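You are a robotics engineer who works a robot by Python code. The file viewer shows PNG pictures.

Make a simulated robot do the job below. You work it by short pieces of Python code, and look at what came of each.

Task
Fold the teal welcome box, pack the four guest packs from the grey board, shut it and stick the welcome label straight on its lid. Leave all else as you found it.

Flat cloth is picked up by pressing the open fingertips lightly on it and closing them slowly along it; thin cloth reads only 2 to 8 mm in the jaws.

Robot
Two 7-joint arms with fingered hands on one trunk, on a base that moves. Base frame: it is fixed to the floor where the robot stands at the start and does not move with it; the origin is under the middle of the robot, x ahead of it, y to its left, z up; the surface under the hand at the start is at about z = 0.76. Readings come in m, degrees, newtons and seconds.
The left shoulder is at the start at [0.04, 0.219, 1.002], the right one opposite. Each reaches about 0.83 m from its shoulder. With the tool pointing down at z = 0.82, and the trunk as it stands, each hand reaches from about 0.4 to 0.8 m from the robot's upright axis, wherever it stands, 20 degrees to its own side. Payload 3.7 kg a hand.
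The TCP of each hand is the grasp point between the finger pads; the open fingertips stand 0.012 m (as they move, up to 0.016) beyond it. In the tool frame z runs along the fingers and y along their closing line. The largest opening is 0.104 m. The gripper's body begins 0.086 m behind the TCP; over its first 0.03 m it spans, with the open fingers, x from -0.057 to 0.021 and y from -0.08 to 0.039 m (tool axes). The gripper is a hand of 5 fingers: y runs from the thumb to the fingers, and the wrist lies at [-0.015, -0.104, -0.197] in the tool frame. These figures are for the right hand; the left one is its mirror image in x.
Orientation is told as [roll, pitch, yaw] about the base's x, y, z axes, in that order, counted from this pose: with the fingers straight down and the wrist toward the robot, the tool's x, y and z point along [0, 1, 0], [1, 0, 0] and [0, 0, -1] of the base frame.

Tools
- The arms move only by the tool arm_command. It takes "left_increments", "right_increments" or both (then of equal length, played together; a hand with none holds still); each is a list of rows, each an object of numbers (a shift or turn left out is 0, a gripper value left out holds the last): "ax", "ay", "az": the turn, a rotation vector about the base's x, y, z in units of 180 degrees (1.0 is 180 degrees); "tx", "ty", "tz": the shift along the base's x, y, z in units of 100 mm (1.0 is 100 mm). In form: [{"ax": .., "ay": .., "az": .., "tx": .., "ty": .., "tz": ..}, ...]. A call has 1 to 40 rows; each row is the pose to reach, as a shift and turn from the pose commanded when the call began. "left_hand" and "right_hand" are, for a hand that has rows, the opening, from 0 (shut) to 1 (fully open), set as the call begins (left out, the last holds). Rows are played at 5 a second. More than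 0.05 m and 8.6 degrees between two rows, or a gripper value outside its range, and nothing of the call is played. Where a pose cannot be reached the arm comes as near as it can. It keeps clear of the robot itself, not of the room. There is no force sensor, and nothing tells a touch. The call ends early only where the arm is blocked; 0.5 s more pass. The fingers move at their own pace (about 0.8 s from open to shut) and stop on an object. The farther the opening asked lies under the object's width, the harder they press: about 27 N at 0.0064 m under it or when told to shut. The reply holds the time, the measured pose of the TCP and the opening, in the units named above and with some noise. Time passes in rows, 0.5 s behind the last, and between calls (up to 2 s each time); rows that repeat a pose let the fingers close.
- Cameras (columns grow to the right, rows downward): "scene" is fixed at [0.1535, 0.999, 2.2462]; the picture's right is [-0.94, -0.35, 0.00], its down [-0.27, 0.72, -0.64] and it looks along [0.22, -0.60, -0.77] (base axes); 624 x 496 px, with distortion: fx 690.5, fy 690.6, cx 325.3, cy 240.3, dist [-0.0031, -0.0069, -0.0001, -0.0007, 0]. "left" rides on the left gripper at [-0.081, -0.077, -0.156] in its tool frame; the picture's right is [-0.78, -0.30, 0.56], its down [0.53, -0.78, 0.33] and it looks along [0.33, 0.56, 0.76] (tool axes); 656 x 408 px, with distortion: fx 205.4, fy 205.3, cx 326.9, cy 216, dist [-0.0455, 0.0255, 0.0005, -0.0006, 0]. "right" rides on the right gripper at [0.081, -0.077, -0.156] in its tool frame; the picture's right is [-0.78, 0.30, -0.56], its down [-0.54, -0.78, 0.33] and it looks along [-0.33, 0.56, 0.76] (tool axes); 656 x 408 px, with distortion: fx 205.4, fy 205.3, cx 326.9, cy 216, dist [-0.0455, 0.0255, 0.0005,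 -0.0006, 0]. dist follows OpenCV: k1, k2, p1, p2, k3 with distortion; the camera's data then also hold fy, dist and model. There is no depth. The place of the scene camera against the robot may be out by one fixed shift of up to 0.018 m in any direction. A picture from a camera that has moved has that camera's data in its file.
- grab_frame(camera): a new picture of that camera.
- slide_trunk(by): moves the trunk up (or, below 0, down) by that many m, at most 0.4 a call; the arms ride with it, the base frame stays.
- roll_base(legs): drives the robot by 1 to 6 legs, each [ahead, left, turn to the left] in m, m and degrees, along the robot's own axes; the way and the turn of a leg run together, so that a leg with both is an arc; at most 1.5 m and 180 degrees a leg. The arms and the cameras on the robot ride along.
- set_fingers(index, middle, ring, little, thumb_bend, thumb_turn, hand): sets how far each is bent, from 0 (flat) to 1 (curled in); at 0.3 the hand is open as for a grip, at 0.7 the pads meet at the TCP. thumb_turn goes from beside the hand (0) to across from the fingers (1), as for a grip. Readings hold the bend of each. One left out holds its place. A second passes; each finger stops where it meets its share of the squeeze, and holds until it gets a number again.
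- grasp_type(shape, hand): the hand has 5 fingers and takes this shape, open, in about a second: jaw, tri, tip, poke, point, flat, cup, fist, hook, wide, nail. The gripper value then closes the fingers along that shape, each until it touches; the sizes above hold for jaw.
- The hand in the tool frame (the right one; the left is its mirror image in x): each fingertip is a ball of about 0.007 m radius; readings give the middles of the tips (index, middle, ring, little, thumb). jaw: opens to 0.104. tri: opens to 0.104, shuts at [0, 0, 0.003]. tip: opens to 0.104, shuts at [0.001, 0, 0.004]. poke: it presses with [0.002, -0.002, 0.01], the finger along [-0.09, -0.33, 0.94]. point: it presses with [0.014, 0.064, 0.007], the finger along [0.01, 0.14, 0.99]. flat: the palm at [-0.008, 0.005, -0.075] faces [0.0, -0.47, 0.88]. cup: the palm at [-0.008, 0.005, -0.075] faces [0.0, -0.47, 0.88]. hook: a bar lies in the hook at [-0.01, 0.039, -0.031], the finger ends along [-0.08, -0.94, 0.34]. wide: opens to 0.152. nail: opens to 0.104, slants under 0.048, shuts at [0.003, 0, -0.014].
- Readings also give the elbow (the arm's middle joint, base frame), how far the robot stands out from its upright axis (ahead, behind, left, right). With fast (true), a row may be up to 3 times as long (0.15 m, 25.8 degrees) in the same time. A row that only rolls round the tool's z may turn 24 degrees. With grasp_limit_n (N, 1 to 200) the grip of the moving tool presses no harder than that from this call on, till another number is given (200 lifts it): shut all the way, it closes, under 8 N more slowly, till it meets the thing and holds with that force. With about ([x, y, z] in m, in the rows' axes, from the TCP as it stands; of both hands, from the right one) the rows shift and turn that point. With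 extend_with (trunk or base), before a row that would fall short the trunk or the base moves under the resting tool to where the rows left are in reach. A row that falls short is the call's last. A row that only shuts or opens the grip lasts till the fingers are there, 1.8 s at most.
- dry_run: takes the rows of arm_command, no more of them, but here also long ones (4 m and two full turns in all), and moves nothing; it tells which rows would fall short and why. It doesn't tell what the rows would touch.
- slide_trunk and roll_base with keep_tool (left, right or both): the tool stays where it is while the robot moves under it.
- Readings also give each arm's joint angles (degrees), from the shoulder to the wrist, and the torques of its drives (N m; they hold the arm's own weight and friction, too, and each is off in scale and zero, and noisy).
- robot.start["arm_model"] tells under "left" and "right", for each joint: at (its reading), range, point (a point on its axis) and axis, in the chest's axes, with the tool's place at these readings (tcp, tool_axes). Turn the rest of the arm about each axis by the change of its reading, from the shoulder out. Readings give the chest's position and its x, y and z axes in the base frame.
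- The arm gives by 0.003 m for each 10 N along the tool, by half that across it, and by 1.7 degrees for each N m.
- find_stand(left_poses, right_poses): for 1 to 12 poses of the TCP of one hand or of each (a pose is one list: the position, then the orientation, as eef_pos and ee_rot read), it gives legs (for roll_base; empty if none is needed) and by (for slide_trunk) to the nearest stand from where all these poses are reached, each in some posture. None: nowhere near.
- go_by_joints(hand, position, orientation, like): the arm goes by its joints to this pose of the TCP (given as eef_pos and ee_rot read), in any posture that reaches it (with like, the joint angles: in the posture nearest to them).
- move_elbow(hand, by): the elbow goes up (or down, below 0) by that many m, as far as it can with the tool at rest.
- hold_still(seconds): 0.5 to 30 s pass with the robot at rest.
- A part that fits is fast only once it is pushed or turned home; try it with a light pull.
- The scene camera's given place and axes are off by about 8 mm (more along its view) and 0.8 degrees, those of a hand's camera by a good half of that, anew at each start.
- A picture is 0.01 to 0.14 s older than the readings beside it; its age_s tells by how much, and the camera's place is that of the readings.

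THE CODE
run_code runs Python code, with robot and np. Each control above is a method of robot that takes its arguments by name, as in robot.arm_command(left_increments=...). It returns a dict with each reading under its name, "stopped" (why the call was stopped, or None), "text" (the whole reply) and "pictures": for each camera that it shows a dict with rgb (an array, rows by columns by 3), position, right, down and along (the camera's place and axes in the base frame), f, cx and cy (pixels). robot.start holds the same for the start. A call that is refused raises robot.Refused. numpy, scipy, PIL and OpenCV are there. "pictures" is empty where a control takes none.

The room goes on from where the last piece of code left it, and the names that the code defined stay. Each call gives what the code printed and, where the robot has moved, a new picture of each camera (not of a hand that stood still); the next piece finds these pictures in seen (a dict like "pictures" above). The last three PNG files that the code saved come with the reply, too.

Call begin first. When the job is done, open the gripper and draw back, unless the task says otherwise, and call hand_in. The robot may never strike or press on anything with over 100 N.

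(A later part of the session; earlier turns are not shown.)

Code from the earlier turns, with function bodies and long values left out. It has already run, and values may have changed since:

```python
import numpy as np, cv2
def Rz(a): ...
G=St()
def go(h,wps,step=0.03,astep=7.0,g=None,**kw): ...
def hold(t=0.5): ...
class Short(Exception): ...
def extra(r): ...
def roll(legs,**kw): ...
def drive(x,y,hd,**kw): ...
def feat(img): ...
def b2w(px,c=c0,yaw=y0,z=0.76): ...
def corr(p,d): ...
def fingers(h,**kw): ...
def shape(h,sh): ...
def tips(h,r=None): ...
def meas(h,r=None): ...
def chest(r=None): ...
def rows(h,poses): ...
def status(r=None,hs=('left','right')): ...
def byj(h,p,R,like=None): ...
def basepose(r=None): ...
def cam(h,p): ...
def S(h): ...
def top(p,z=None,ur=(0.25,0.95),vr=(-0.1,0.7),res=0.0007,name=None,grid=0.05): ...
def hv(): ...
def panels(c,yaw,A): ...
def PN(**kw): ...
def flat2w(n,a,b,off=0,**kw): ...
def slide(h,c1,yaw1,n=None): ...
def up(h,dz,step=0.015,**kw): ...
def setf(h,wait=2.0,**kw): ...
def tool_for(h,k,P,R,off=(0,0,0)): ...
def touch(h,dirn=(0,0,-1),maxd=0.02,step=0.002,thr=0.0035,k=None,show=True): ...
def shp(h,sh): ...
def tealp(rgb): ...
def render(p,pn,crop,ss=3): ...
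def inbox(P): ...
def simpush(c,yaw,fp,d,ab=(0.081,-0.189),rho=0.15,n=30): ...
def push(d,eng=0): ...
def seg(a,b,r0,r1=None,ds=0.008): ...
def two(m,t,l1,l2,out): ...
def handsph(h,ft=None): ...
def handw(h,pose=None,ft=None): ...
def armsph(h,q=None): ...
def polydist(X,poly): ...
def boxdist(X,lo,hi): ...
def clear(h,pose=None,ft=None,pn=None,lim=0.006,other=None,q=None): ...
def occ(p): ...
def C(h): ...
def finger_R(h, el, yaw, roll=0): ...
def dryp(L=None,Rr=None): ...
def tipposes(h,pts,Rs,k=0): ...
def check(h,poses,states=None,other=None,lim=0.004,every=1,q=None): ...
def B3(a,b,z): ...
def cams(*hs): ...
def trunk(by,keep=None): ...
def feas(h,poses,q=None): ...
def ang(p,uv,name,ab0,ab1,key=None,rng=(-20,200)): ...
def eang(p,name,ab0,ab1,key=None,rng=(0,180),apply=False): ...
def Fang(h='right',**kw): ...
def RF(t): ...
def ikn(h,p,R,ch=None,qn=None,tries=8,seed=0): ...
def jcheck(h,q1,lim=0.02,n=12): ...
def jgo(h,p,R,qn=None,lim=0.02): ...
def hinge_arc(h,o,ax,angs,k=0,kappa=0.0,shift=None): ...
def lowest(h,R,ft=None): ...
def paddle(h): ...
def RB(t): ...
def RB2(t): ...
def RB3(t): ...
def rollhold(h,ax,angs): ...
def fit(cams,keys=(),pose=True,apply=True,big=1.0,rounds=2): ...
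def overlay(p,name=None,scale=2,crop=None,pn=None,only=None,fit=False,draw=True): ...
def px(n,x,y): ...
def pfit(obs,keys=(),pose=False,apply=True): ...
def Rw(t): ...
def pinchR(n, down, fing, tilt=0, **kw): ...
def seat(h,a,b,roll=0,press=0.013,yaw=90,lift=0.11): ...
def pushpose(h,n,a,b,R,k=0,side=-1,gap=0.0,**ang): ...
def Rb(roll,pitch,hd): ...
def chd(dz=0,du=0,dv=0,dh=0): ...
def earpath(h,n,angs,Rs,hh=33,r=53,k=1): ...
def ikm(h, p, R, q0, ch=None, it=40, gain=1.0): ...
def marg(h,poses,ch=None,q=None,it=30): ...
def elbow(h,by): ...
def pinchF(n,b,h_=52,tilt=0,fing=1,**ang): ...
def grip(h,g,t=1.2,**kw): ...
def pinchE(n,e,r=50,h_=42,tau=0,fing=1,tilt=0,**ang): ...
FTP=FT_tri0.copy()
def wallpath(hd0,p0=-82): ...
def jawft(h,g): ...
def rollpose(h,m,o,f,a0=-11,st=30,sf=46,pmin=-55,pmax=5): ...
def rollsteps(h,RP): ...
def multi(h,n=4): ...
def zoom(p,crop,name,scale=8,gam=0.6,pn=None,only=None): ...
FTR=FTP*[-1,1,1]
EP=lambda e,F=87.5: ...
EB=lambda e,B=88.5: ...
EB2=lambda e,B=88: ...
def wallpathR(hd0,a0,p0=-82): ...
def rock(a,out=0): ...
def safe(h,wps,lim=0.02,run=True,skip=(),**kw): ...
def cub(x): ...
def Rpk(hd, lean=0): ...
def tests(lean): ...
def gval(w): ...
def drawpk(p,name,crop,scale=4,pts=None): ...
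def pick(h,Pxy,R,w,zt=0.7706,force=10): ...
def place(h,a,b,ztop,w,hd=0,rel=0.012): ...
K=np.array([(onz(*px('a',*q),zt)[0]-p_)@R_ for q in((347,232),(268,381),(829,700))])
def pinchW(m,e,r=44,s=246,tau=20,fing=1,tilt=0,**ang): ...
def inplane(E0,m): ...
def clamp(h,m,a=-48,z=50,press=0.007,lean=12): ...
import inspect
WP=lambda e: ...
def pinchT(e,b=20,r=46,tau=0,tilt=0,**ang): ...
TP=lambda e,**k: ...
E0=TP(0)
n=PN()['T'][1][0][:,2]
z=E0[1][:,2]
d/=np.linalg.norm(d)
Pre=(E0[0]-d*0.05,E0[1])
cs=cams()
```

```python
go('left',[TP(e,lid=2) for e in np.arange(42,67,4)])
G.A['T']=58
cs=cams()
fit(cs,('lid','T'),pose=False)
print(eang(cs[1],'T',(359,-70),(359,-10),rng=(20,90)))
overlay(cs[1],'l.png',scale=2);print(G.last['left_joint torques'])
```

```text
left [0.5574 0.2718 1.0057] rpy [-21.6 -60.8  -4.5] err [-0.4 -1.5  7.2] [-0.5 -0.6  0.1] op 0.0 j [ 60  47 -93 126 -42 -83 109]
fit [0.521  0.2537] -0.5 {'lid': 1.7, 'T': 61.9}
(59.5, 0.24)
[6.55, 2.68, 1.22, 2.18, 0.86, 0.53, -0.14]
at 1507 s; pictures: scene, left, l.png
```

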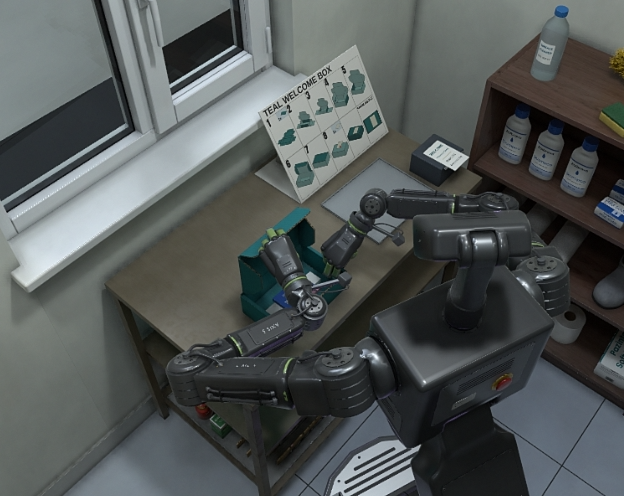

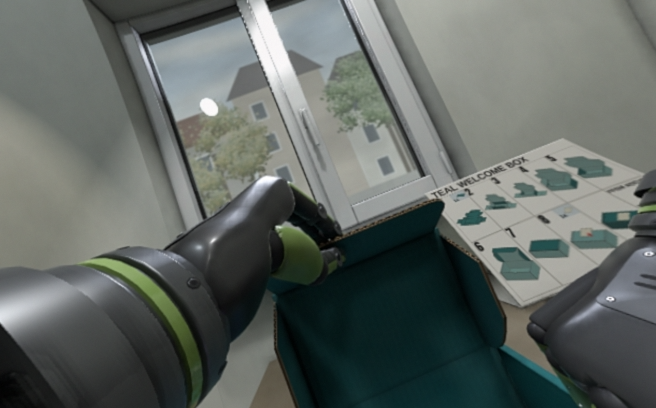

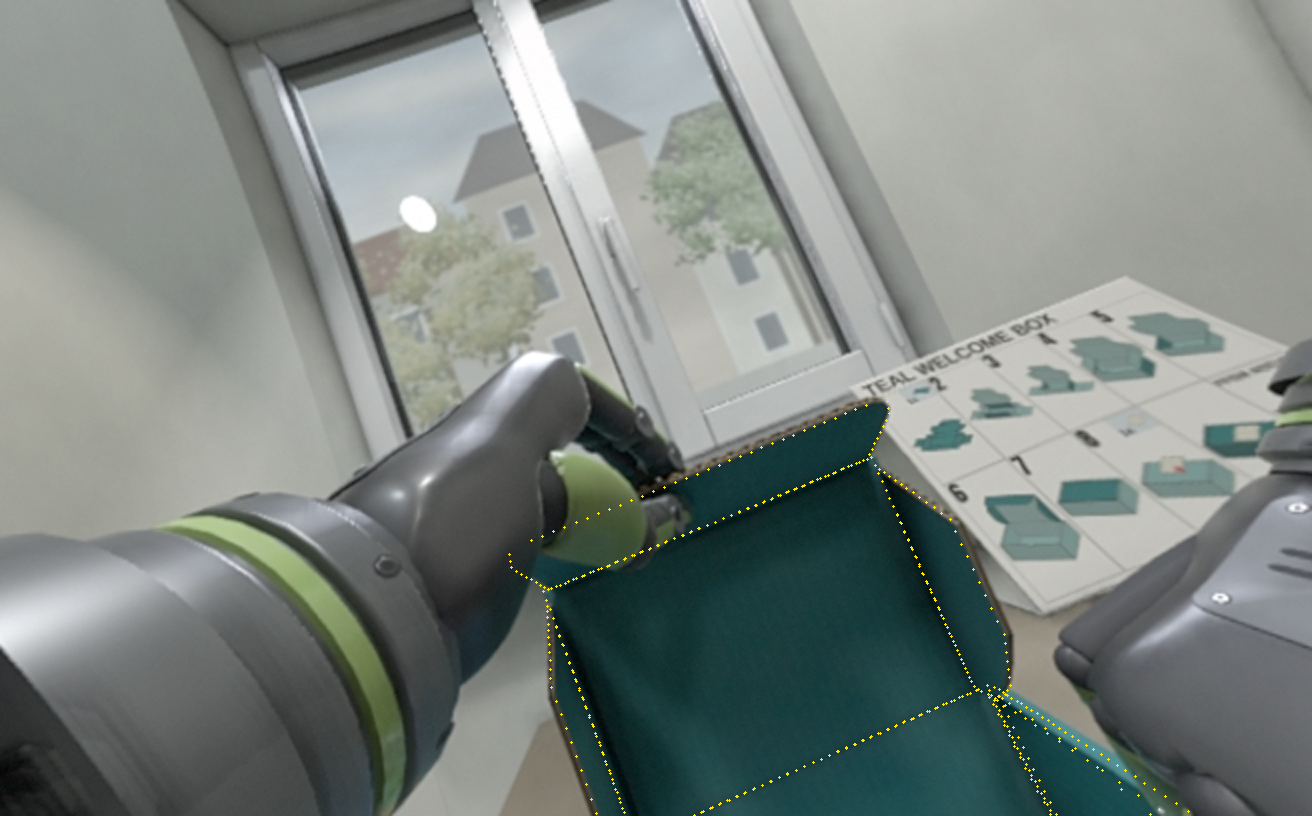

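```python
go('left',[TP(e,lid=1.5) for e in np.arange(70,95,4)])
p1=C('left');print(G.last['left_joint torques'])
G.A['T']=88
fit([p1],('lid','T'),pose=False)
overlay(p1,'l.png',scale=2)
go('left',[TP(e,lid=1.5) for e in np.arange(88,57,-6)])
print(G.last['left_joint torques'])
grip('left',0.3);status(hs=['left']);print(G.last['left_joint torques'])
G.A['T']=58
cs=cams()
fit(cs,('lid','T'),pose=False)
overlay(cs[1],'m.png',scale=2)
```

```text
left [0.5538 0.2718 0.9799] rpy [  5.8 -79.9 -31.3] err [-1.2 -1.6  2.9] [-0.5 -0.4 -0.1] op 0.0001 j [  55   44 -101  112  -70  -86  114]
[8.31, 2.16, 2.34, 3.15, 0.53, 0.42, 0.0]
fit [0.521  0.2537] -0.5 {'lid': -0.7, 'T': 93.2}
left [0.5618 0.2726 1.0057] rpy [-23.2 -53.8  -2.7] err [-0.5 -0.7  1.2] [-0.2 -0.1  0.2] op 0.0 j [ 61  48 -90 128 -32 -82 108]
[10.57, 2.68, 4.15, 3.73, -0.73, -0.35, -0.01]
left [0.562  0.2725 1.0052] rpy [-23.  -53.8  -2.8] err [-0.3 -0.8  0.7] [-0.1 -0.1  0.2] op 0.0324 j [ 61  48 -90 128 -32 -82 108]
[11.55, 2.34, 4.66, 3.58, -0.96, -0.03, 0.01]
fit [0.521  0.2537] -0.5 {'lid': -2.7, 'T': 57.5}
at 1513 s; pictures: scene, left, l.png, m.png
```

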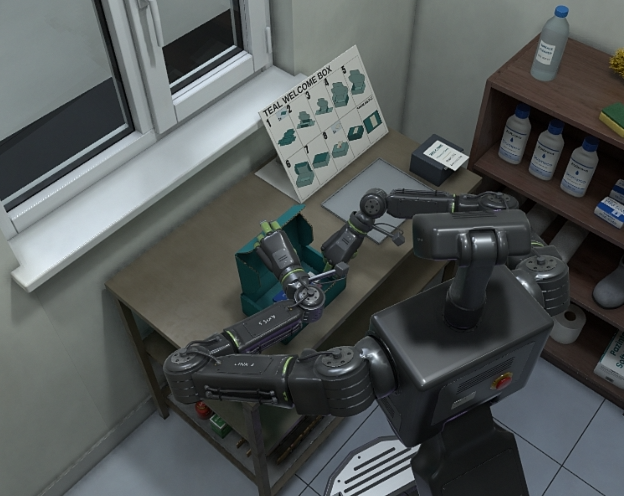

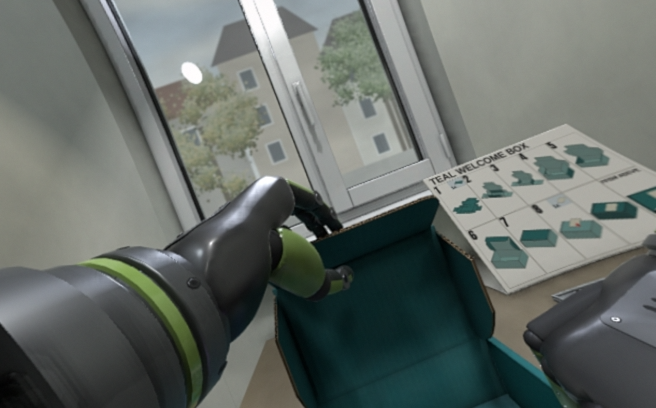

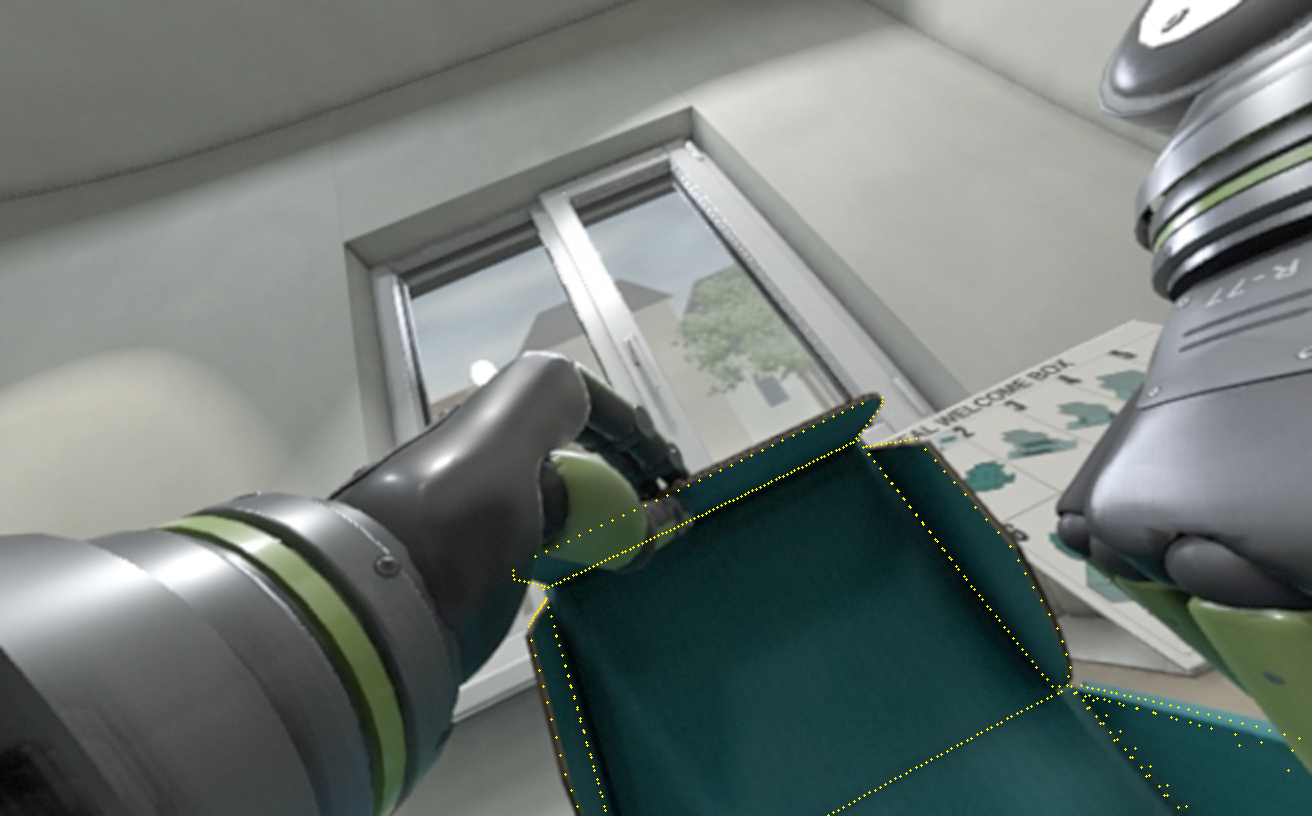

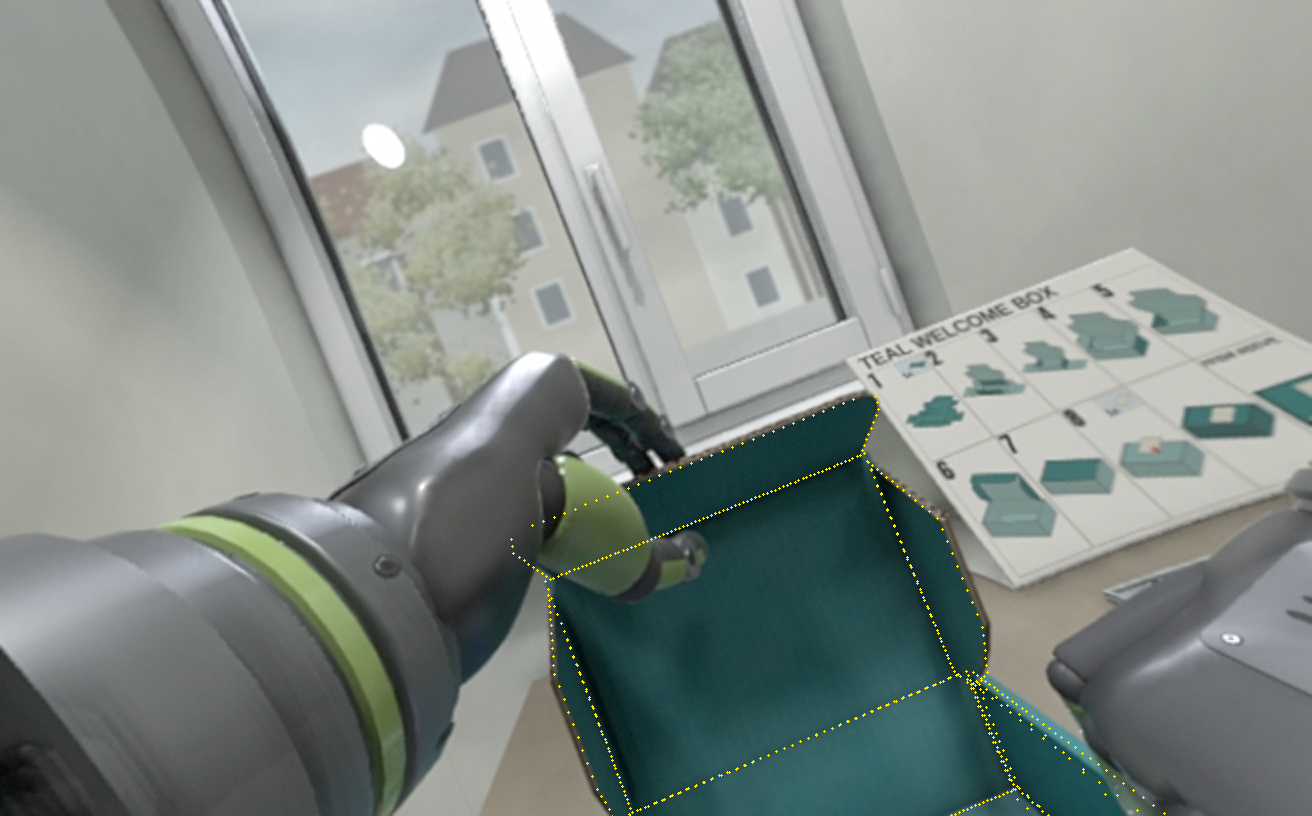

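```python
p_=G.cmd['left'];n=PN()['T'][1][0]
go('left',[(p_[0]+n[:,0]*0.05,p_[1])],step=0.015)
cs=cams();fit(cs,('lid','T'),pose=False)
overlay(cs[1],'l.png',scale=2)
for th in (0,10,15,20,25,30,35):
    print(th,{k:v for k,v in clear('right',pn=PN(lid=th,B=90),lim=0.015,q=np.array(G.last['right_joint angles'])).items() if k[0] in 'wlT'})
print(np.round(np.array(G.last['left_fingertips'])*1000,1));print(FTP)
```

```text
left [0.5249 0.2718 1.0346] rpy [-23.1 -53.7  -2.8] err [ 2.1 -1.8 -0.5] [-0.1 -0.   0.1] op 0.0324 j [ 63  46 -89 136 -30 -90 103]
fit [0.521  0.2537] -0.5 {'lid': -2.8, 'T': 56.5}
0 {}
10 {'wR:little': 11, 'wR:palm': 6}
15 {'wR:little': 4, 'wR:palm': -1}
20 {'wR:ring': 11, 'wR:little': -2, 'wR:palm': -9}
25 {'wR:ring': 4, 'wR:little': -6, 'wR:palm': -17}
30 {'wR:ring': -4, 'wR:middle': 12, 'wR:little': -7, 'wR:palm': -18}
35 {'wR:ring': -10, 'wR:middle': 3, 'wR:little': -9, 'wR:palm': -16}
[[ -9.   22.9   3.7]
 [  8.1  23.    3.4]
 [ 25.   -6.5 -55. ]
 [ 36.3  -8.1 -61.7]
 [ -0.1 -24.6   2.6]]
[[-0.0086  0.006   0.0046]
 [ 0.0101  0.006   0.0015]
 [ 0.025  -0.0048 -0.0651]
 [ 0.0372 -0.0052 -0.0698]
 [ 0.0002 -0.008  -0.0001]]
at 1515 s; pictures: scene, left, l.png
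```

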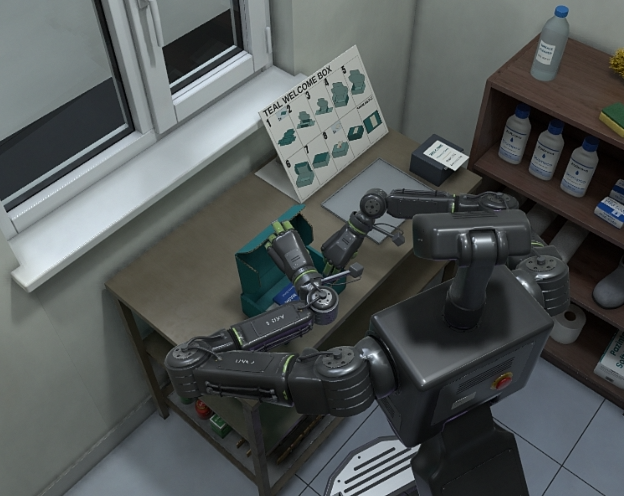

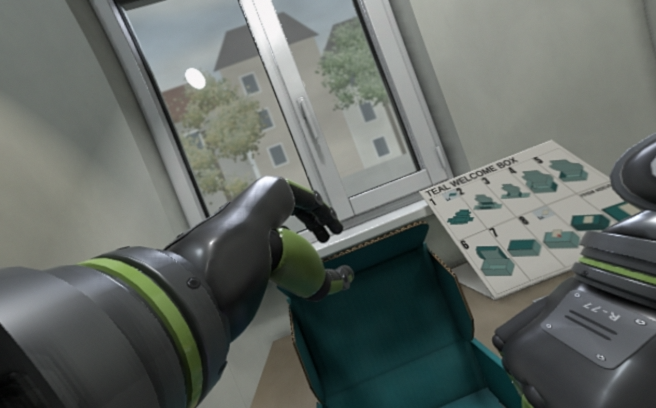

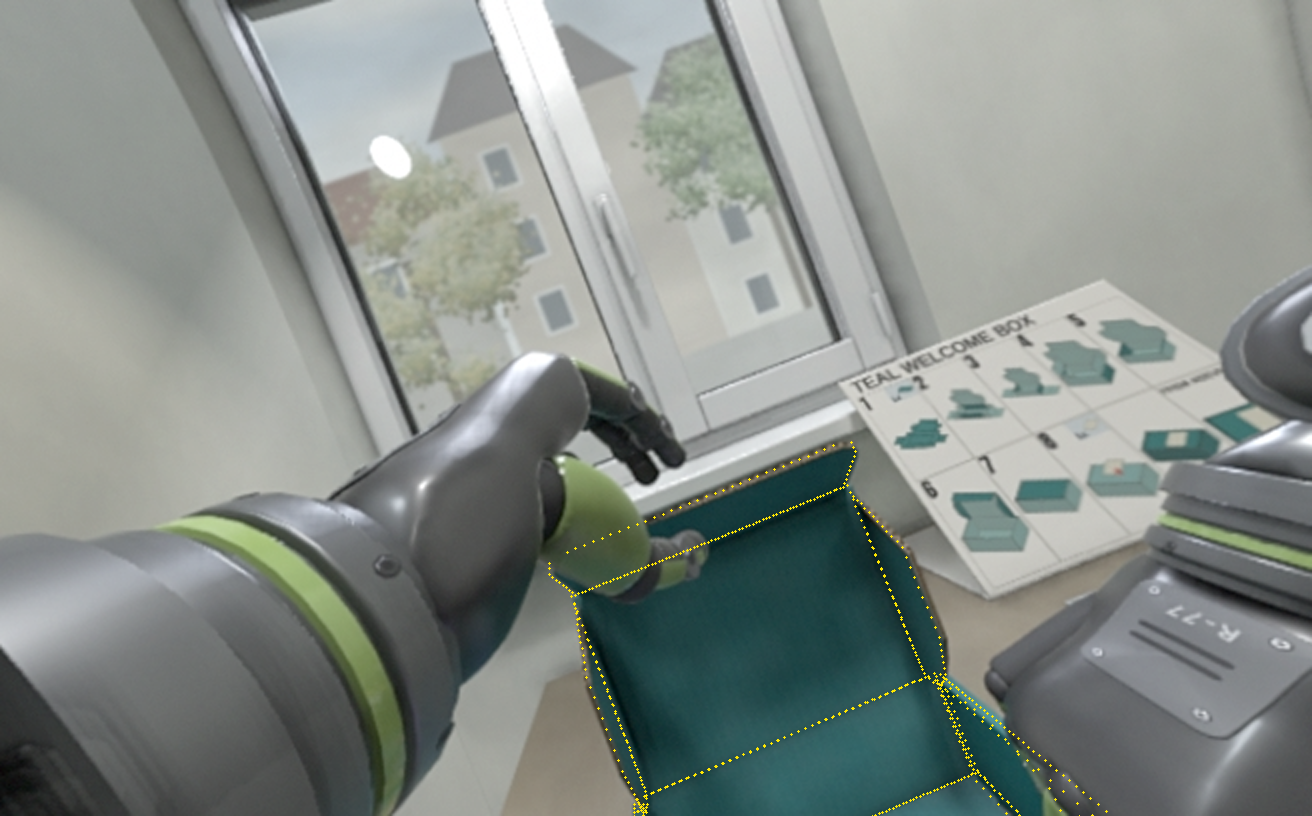

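```python
def trift(h,g):
    f=np.array([[0.009,0.007,0.004],[-0.008,0.007,0.004],[-0.025,-0.0065,-0.055],[-0.036,-0.008,-0.062],[0,-0.008,0.003]]);t=f.copy()
    t[:2,1]+=0.052*g;t[4,1]-=0.052*g
    if h=='left':t[:,0]*=-1
    return t
def wedge(th,T,sf=42,st=38,b=0,pit=None,g=None,hov=0,Bw=89,rad=8.3,pmin=-40,pmax=28):
    ang=dict(B=Bw,lid=th+90-Bw,T=T)
    Pf=flat2w('lid',291.5-sf,b,-rad,**ang);Pt=flat2w('T',291.5+st,b,-rad-hov,**ang)
    d=Pf-Pt;D=np.linalg.norm(d)
    if pit is None:pit=float(np.clip(-np.degrees(np.arcsin(d[2]/D)),pmin,pmax))
    if g is None:g=float(np.clip((D-0.015)/0.104,0,1))
    R=Rb(0,pit,0);t=trift('left',g)[0]*[0,1,1]
    return (Pf-R@t,R),g,pit,ang
PA=[wedge(th,57,sf=np.interp(th,[-5,35],[18,38]),pit=25,g=1) for th in (-5,5,15,25,35)]
w,m,Q=marg('left',[x[0] for x in PA]);print(w,m)
for x,q in zip(PA,Q):print(x[3],inbox(x[0][0]),np.round(q),clear('left',x[0],ft=trift('left',1),pn=PN(**x[3]),q=q,lim=0.01))
PB=[wedge(th,T) for th,T in ((35,57),(40,70),(45,85),(52,100),(58,105),(64,105),(69,105))]
w,m,Q=marg('left',[x[0] for x in PB],q=Q[-1]);print(w,m)
for x,q in zip(PB,Q):print(x[3],round(x[1],2),round(x[2]),inbox(x[0][0]),np.round(q),clear('left',x[0],ft=trift('left',x[1]),pn=PN(**x[3]),q=q,lim=0.008))
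for pit in (-15,-30):
  for roll in (0,25):
    Pg=(B3(-76.5,-45,56),Rb(roll,pit,0));w,m,Q=marg('right',[Pg]);print('front',pit,roll,w,m,np.round(Q[0]))
    for th in (15,25,35):
        print('   ',th,{k:v for k,v in clear('right',Pg,ft=FTR,pn=PN(lid=th,B=90),lim=0.012,q=Q[0]).items() if k[0]!='F'})
```

```text
0.0 32
{'B': 89, 'lid': -4, 'T': 57} [[ 42.8  -0.  225.8]] [ 103.   27. -102.   82.   90.  -83.   75.] {'lid:middletip': 0, 'lid:middle': 1, 'lid:indextip': 0, 'lid:index': 1, 'T:ring': 2, 'T:middle': 3, 'T:little': 10, 'T:index': 2}
{'B': 89, 'lid': 6, 'T': 57} [[ 21.2  -0.  222.3]] [ 104.   28. -103.   87.   91.  -82.   79.] {'lid:middletip': 0, 'lid:middle': 2, 'lid:indextip': 0, 'lid:index': 2, 'T:ring': 5, 'T:middle': 7, 'T:index': 6}
{'B': 89, 'lid': 16, 'T': 57} [[  1.5   0.  215.2]] [ 104.   29. -104.   92.   90.  -82.   84.] {'lid:middletip': 0, 'lid:middle': 4, 'lid:indextip': 0, 'lid:index': 3, 'T:ring': 8}
{'B': 89, 'lid': 26, 'T': 57} [[-15.9  -0.  205.2]] [ 104.   29. -104.   96.   89.  -81.   87.] {'lid:middletip': 0, 'lid:ring': 10, 'lid:middle': 5, 'lid:indextip': 0, 'lid:index': 5, 'T:ring': 9}
{'B': 89, 'lid': 36, 'T': 57} [[-30.5  -0.  192.6]] [ 102.   30. -104.   99.   87.  -80.   91.] {'lid:middletip': 0, 'lid:middle': 6, 'lid:indextip': 0, 'lid:index': 6}
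0.0 3
{'B': 89, 'lid': 36, 'T': 57} 0.61 28 [[ -8.7   0.  182.4]] [ 100.   29. -103.   92.   89.  -80.   84.] {'lid:middletip': 0, 'lid:middle': 8, 'lid:indextip': 0, 'lid:index': 8, 'T:thumb': 7, 'T:thumbtip': 0}
{'B': 89, 'lid': 41, 'T': 70} 0.58 17 [[-18.2  -0.  170.5]] [  99.   30. -105.  103.   75.  -80.   97.] {'lid:middletip': 0, 'lid:middle': 7, 'lid:indextip': 0, 'lid:index': 7, 'T:thumb': 7, 'T:thumbtip': 0}
{'B': 89, 'lid': 46, 'T': 85} 0.53 5 [[-25.2  -0.  157.3]] [  99.   28. -108.  112.   60.  -84.  110.] {'lid:middletip': 0, 'lid:middle': 7, 'lid:indextip': 0, 'lid:index': 7, 'T:thumb': 6, 'T:thumbtip': 0}
{'B': 89, 'lid': 53, 'T': 100} 0.47 -9 [[-31.8  -0.  140.7]] [  96.   23. -114.  119.   44.  -93.  123.] {'lid:middletip': 0, 'lid:middle': 7, 'lid:indextip': 0, 'lid:index': 7, 'T:thumb': 6, 'T:thumbtip': 0}
{'B': 89, 'lid': 59, 'T': 105} 0.45 -18 [[-37.1   0.  128.2]] [  93.   19. -118.  120.   35. -100.  130.] {'lid:middletip': 0, 'lid:middle': 7, 'lid:indextip': 0, 'lid:index': 7, 'T:thumb': 6, 'T:thumbtip': 0}
{'B': 89, 'lid': 65, 'T': 105} 0.45 -24 [[-42.3   0.  116.1]] [  90.   16. -121.  120.   28. -106.  134.] {'lid:middletip': 0, 'lid:middle': 7, 'lid:indextip': 0, 'lid:index': 7, 'T:thumb': 6, 'T:thumbtip': 0}
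{'B': 89, 'lid': 70, 'T': 105} 0.45 -29 [[-45.6   0.  105.7]] [  85.   14. -123.  119.   22. -112.  135.] {'F:thumbtip': 7, 'lid:middletip': 0, 'lid:middle': 7, 'lid:indextip': 0, 'lid:index': 7, 'T:thumb': 6, 'T:thumbtip': 0}
front -15 0 0.0 31 [ 36.  21. -69. 113.  -1. -73.  56.]
    15 {}
    25 {}
    35 {}
front -15 25 0.0 33 [ 32.  31. -62. 111.  20. -44.  57.]
    15 {'eFR:little': 9, 'oR:little': 10, 'sR:little': 7, 'iR:little': 7}
    25 {'eFR:little': 9, 'oR:little': 10, 'sR:little': 7, 'iR:little': 7}
    35 {'eFR:little': 9, 'oR:little': 10, 'sR:little': 7, 'iR:little': 7}
front -30 0 0.0 30 [ 15.  18. -57. 114. -24. -56.  50.]
    15 {}
    25 {}
    35 {}
front -30 25 0.0 33 [ 12.  25. -45. 111.  11. -30.  38.]
    15 {'eFR:little': 10, 'oR:little': 12, 'sR:little': 10, 'iR:little': 10}
    25 {'eFR:little': 10, 'oR:little': 12, 'sR:little': 10, 'iR:little': 10}
    35 {'eFR:little': 10, 'oR:little': 12, 'sR:little': 10, 'iR:little': 10}
at 1515 s; pictures: none, as the robot has not moved
```

```python
c0,Rc=chd()
PC=[wedge(th,85,pit=p,g=1) for th,p in ((75,-30),(90,-30))]
Pg=(B3(-76.5,-45,56),Rb(10,-22,0))
for du,dv,dz in ((0,0,0),(0,0,-0.08),(0,0,-0.16),(-0.06,0,0),(-0.06,0,-0.08),(-0.06,-0.06,-0.08),(0,0.06,-0.08)):
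    ch=(c0+[du,dv,dz],Rc)
    w,m,Q=marg('left',[x[0] for x in PA],ch=ch);w2,m2,Q2=marg('left',[x[0] for x in PB],ch=ch,q=Q[-1]);w3,m3,Q3=marg('right',[Pg],ch=ch)
    print(du,dv,dz,'A',w,m,'B',w2,m2,np.round(Q2[-1]),'R',w3,m3,np.round(Q3[0]))
w,m,Q=marg('left',[x[0] for x in PA]);w3,m3,Q3=marg('right',[Pg])
oth=np.vstack([handw('right',Pg,FTR)[0],armsph('right',Q3[0])])
for x,q in zip(PA,Q):
    Sg=np.vstack([handw('left',x[0],trift('left',1))[0],armsph('left',q)])
    print(round(((np.linalg.norm(Sg[:,None,:3]-oth[None,:,:3],axis=2)-oth[None,:,3]).min(1)-Sg[:,3]).min(),3))
```

```text
0 0 0 A 0.0 32 B 0.0 3 [  85.   14. -123.  119.   22. -112.  135.] R 0.0 29 [ 24.  24. -60. 115.  -3. -56.  54.]
0 0 -0.08 A 0.0 28 B 0.0 9 [ 107.   10. -126.  126.   42. -106.  143.] R 0.0 20 [ 40.  27. -65. 124.   6. -69.  60.]
0 0 -0.16 A 0.0 22 B 0.0 15 [ 123.   11. -122.  129.   55.  -99.  139.] R 0.0 15 [ 61.  29. -72. 129.  20. -77.  71.]
-0.06 0 0 A 0.0 31 B 0.0 11 [  57.   27.  -88.  112.   -7. -104.   98.] R 0.0 42 [ 34.  20. -62. 102.   2. -52.  55.]
-0.06 0 -0.08 A 0.0 27 B 0.0 13 [  98.   21. -118.  119.   29. -102.  126.] R 0.0 33 [ 47.  23. -67. 111.  11. -63.  60.]
-0.06 -0.06 -0.08 A 0.0 27 B 0.0 11 [  93.   35. -114.  128.   20. -104.  119.] R 0.0 36 [ 49.  14. -72. 108.   6. -68.  65.]
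0 0.06 -0.08 A 0.0 27 B 0.0 12 [ 105.    1. -123.  114.   45. -103.  139.] R 0.0 20 [ 39.  37. -60. 124.  13. -60.  57.]
0.119
0.106
0.093
0.08
0.068
at 1515 s; pictures: none, as the robot has not moved
```

```python
up('right',0.007,step=0.003);grip('right',0.3);
p_=G.cmd['right'];go('right',[(p_[0]+[-0.012,0,0.07],p_[1])],step=0.015)
safe('left',[(B3(-30,20,320),Rb(-10,-25,0)),(B3(10,0,335),Rb(0,5,0))],lim=0.012)
safe('right',[(B3(-85,-100,150),Rb(5,-15,50)),(B3(-95,-50,135),Rb(10,-22,0))],lim=0.012)
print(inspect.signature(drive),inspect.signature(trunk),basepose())
```

```text
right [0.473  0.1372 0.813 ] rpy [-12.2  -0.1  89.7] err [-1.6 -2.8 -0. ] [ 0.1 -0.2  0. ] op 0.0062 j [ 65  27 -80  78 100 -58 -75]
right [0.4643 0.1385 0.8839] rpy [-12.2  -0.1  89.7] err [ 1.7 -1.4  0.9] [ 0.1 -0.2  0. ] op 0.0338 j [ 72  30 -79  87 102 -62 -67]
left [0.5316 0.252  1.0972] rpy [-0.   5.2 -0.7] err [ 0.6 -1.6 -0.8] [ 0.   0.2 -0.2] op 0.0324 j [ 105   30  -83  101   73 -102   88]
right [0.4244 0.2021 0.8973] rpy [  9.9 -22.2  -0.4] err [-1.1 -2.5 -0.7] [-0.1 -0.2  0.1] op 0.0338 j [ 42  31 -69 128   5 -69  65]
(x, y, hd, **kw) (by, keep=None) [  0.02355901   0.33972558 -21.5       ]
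at 1527 s; pictures: scene, right, left
```

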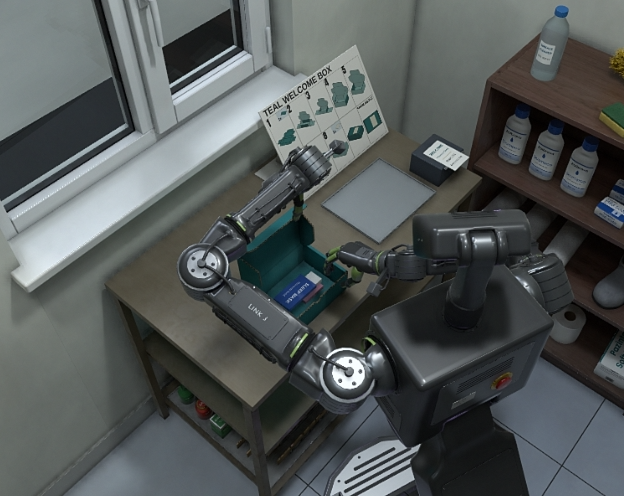

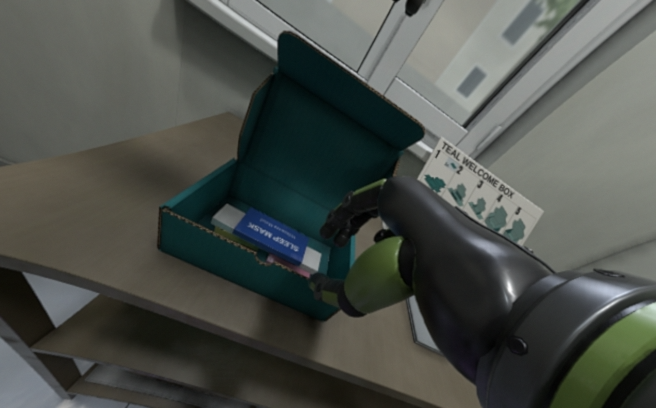

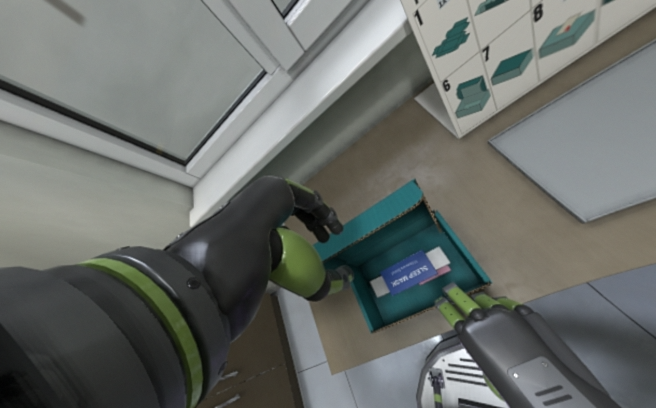

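```python
drive(-0.035,0.34,-21.5,keep_tool='both');trunk(-0.06,'both');status()
cs=cams();fit(cs,('lid','T','wL','wR','B'))
overlay(cs[2],'r.png',fit=True);overlay(cs[1],'l.png',fit=True);print(chd()[0])
```

```text
Traceback (most recent call last):
  File "code175", line 1, in <module>
    drive(-0.035,0.34,-21.5,keep_tool='both');trunk(-0.06,'both');status()
    ~~~~~^^^^^^^^^^^^^^^^^^^^^^^^^^^^^^^^^^^^
  File "code13", line 9, in drive
    return roll(legs,**kw)
TypeError: 'int' object is not callable
at 1527 s; pictures: none, as the robot has not moved
```

```python
import linecache,re
defs={}
for i in range(1,176):
    src=''.join(linecache.getlines('code%d'%i))
    for m_ in re.finditer(r'^def (\w+)\(.*?(?=^\S|\Z)',src,flags=re.S|re.M): defs[m_.group(1)]=m_.group(0)
bad=[k for k in defs if not callable(globals().get(k))]
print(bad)
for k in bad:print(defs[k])
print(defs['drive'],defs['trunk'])
```

```text
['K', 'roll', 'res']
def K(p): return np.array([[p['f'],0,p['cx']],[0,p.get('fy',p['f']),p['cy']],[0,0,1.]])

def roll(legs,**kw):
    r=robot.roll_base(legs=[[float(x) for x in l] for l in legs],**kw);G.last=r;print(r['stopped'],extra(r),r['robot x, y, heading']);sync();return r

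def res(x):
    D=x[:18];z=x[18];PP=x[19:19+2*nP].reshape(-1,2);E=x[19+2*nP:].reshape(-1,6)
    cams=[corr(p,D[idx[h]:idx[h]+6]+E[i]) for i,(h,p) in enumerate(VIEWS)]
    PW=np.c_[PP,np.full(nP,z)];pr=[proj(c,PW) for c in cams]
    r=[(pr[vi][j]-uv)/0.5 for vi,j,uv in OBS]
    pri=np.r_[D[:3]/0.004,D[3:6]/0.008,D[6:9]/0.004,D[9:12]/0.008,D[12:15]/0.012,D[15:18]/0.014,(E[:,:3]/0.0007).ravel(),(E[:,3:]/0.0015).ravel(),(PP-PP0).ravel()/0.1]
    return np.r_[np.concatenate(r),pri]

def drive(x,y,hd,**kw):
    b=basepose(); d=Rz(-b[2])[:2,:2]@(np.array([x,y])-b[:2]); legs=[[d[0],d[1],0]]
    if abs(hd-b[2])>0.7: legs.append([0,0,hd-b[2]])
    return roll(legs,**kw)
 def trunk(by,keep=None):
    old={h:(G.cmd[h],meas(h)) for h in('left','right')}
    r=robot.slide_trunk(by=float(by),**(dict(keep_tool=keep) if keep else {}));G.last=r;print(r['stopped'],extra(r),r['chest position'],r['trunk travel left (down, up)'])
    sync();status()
at 1527 s; pictures: none, as the robot has not moved
```

```python
exec(defs['roll'])
print([k for k,v in defs.items() if re.search(r'\bK\(',v)],[k for k,v in defs.items() if re.search(r'\bK\b[^(]',v)],type(K))
drive(-0.035,0.34,-21.5,keep_tool='both');trunk(-0.06,'both')
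cs=cams();fit(cs,('lid','T','wL','wR','B'))
overlay(cs[2],'r.png',fit=True);overlay(cs[1],'l.png',fit=True);print(chd()[0])
```

```text
['K', 'ray'] [] <class 'numpy.ndarray'>
None [] [0.0789, 0.3326, -41.3]
None [] [0.0829, 0.3312, 1.1082] [-0.344, 0.127]
left [0.5294 0.2529 1.099 ] rpy [-0.1  5.2 -0.7] err [0. 0. 0.] [0. 0. 0.] op 0.0324 j [ 109   26  -81   83   73 -101   73]
right [0.422  0.2041 0.8981] rpy [  9.9 -22.1  -0.4] err [0. 0. 0.] [0. 0. 0.] op 0.0338 j [ 52  25 -64 120  17 -72  60]
fit [0.5196 0.2509] -1.2 {'lid': -2.2, 'T': 56.5, 'wL': 99.6, 'wR': 103.1, 'B': 87.5}
[-0.03359804  0.33976024  1.1082    ]
at 1531 s; pictures: scene, r.png, l.png
```

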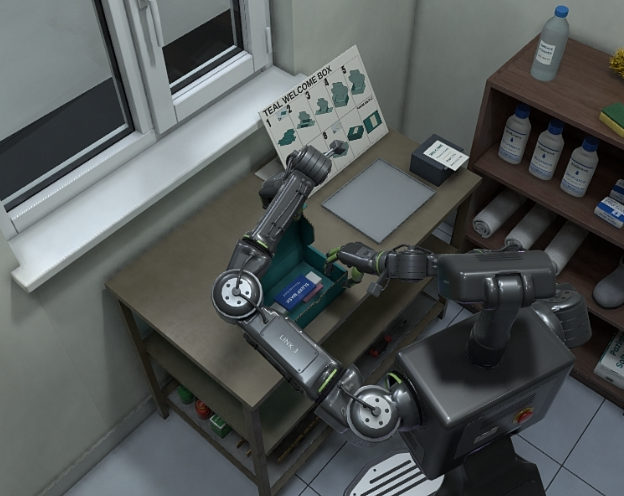

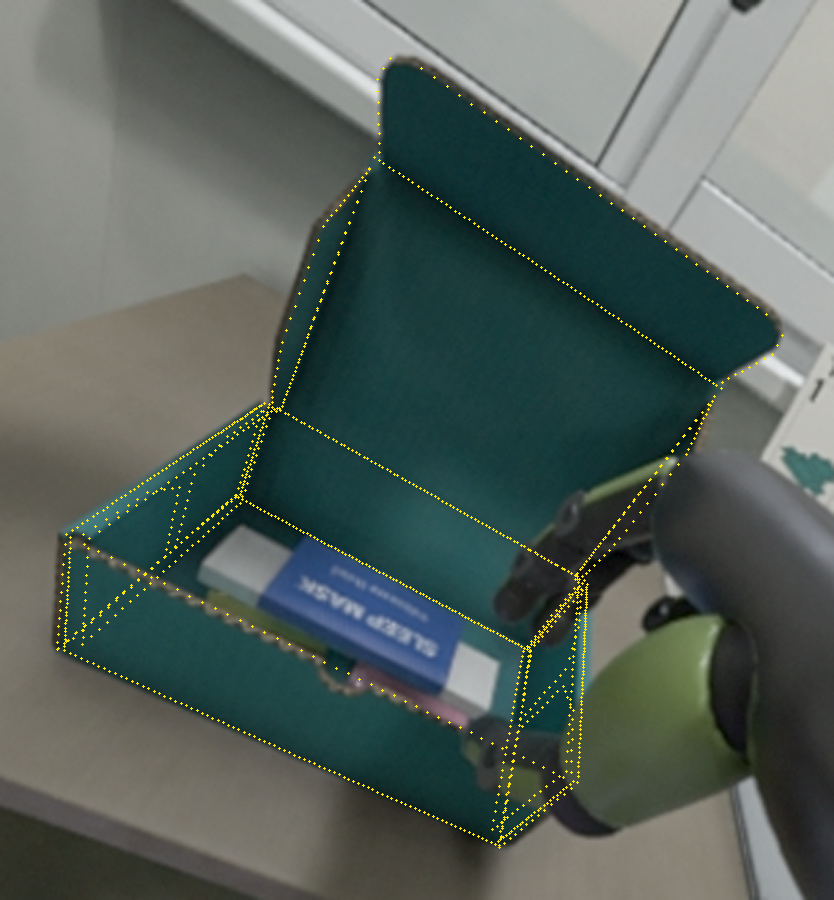

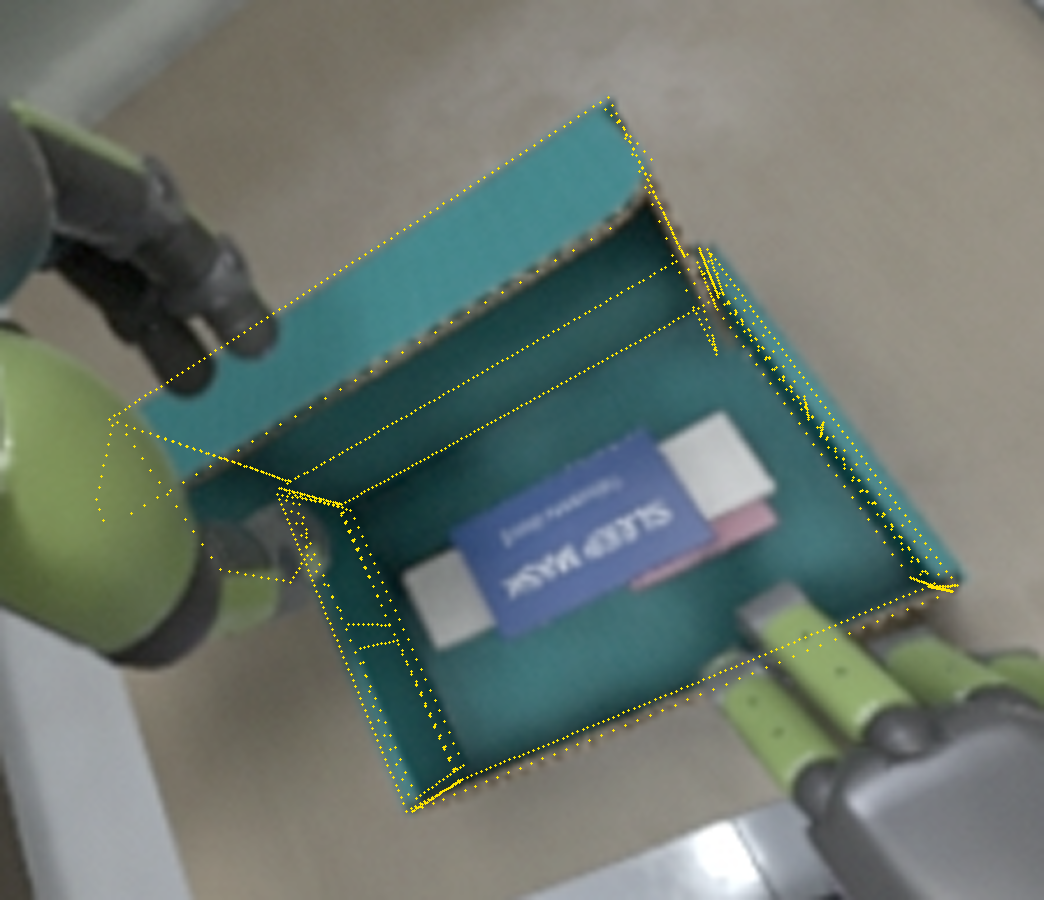

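```python
exec(defs['K'])
G.A['wR']=101
Pg=(B3(-76,-45,57),Rb(8,-20,0))
safe('right',[(Pg[0]+Rz(G.yaw)@[-0.004,0,0.05],Pg[1]),(Pg[0],Pg[1],0.012)],lim=0.004,skip=('F',))
hold(0.5);e=meas('right')[0]-G.cmd['right'][0];go('right',[(Pg[0]-e*[1,1,0],Pg[1])],verbose=False)
print(grip('right',0.0,grasp_limit_n=15),inbox(tips('right'))[[0,1,4]].tolist());up('right',-0.005,step=0.002)
W0=wedge(-10,57,sf=18,pit=25,g=1)
grip('left',1.0,t=0.8)
print(np.round(np.array(G.last['left_fingertips'])*1000,1))
safe('left',[(W0[0][0]+[0,0,0.06],W0[0][1]),(W0[0][0],W0[0][1],0.012)],lim=0.008)
print(inbox(tips('left')))
cs=cams()
overlay(cs[2],'r.png',scale=2);overlay(cs[1],'l.png',scale=2)
```

```text
right [0.444  0.2093 0.8207] rpy [  8.3 -20.1  -1.2] err [1.4 1.8 0.7] [ 0.3 -0.1  0.1] op 0.0338 j [ 48  22 -69 110  10 -65  62]
0.0019 [[-71.7, -36.7, 56.4], [-70.5, -55.1, 54.7], [-83.1, -46.6, 52.3]]
right [0.4418 0.2062 0.8195] rpy [  8.4 -20.3  -1.1] err [0.4 0.6 4.5] [ 0.4 -0.3  0.3] op 0.0024 j [ 47  22 -69 110   9 -64  62]
[[ -7.5  58.4   2.3]
 [  7.   59.6   4.8]
 [ 25.   -6.5 -55. ]
 [ 36.3  -8.1 -61.7]
 [ -0.3 -60.5   2. ]]
safe: 0.0002 {'T:ring': 6}
left [0.5728 0.2501 0.9863] rpy [ 0.2 24.9 -1.3] err [-0.3  0.4 -0.4] [ 0.2 -0.1 -0.1] op 0.1012 j [ 96  20 -81  56  78 -96  56]
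[[105.2  -7.1 196.6]
 [105.3   7.4 193.9]
 [ 70.5  25.2 276. ]
 [ 71.9  36.5 282.8]
 [ -2.5   0.2 247. ]]
at 1542 s; pictures: scene, right, left, r.png, l.png
```

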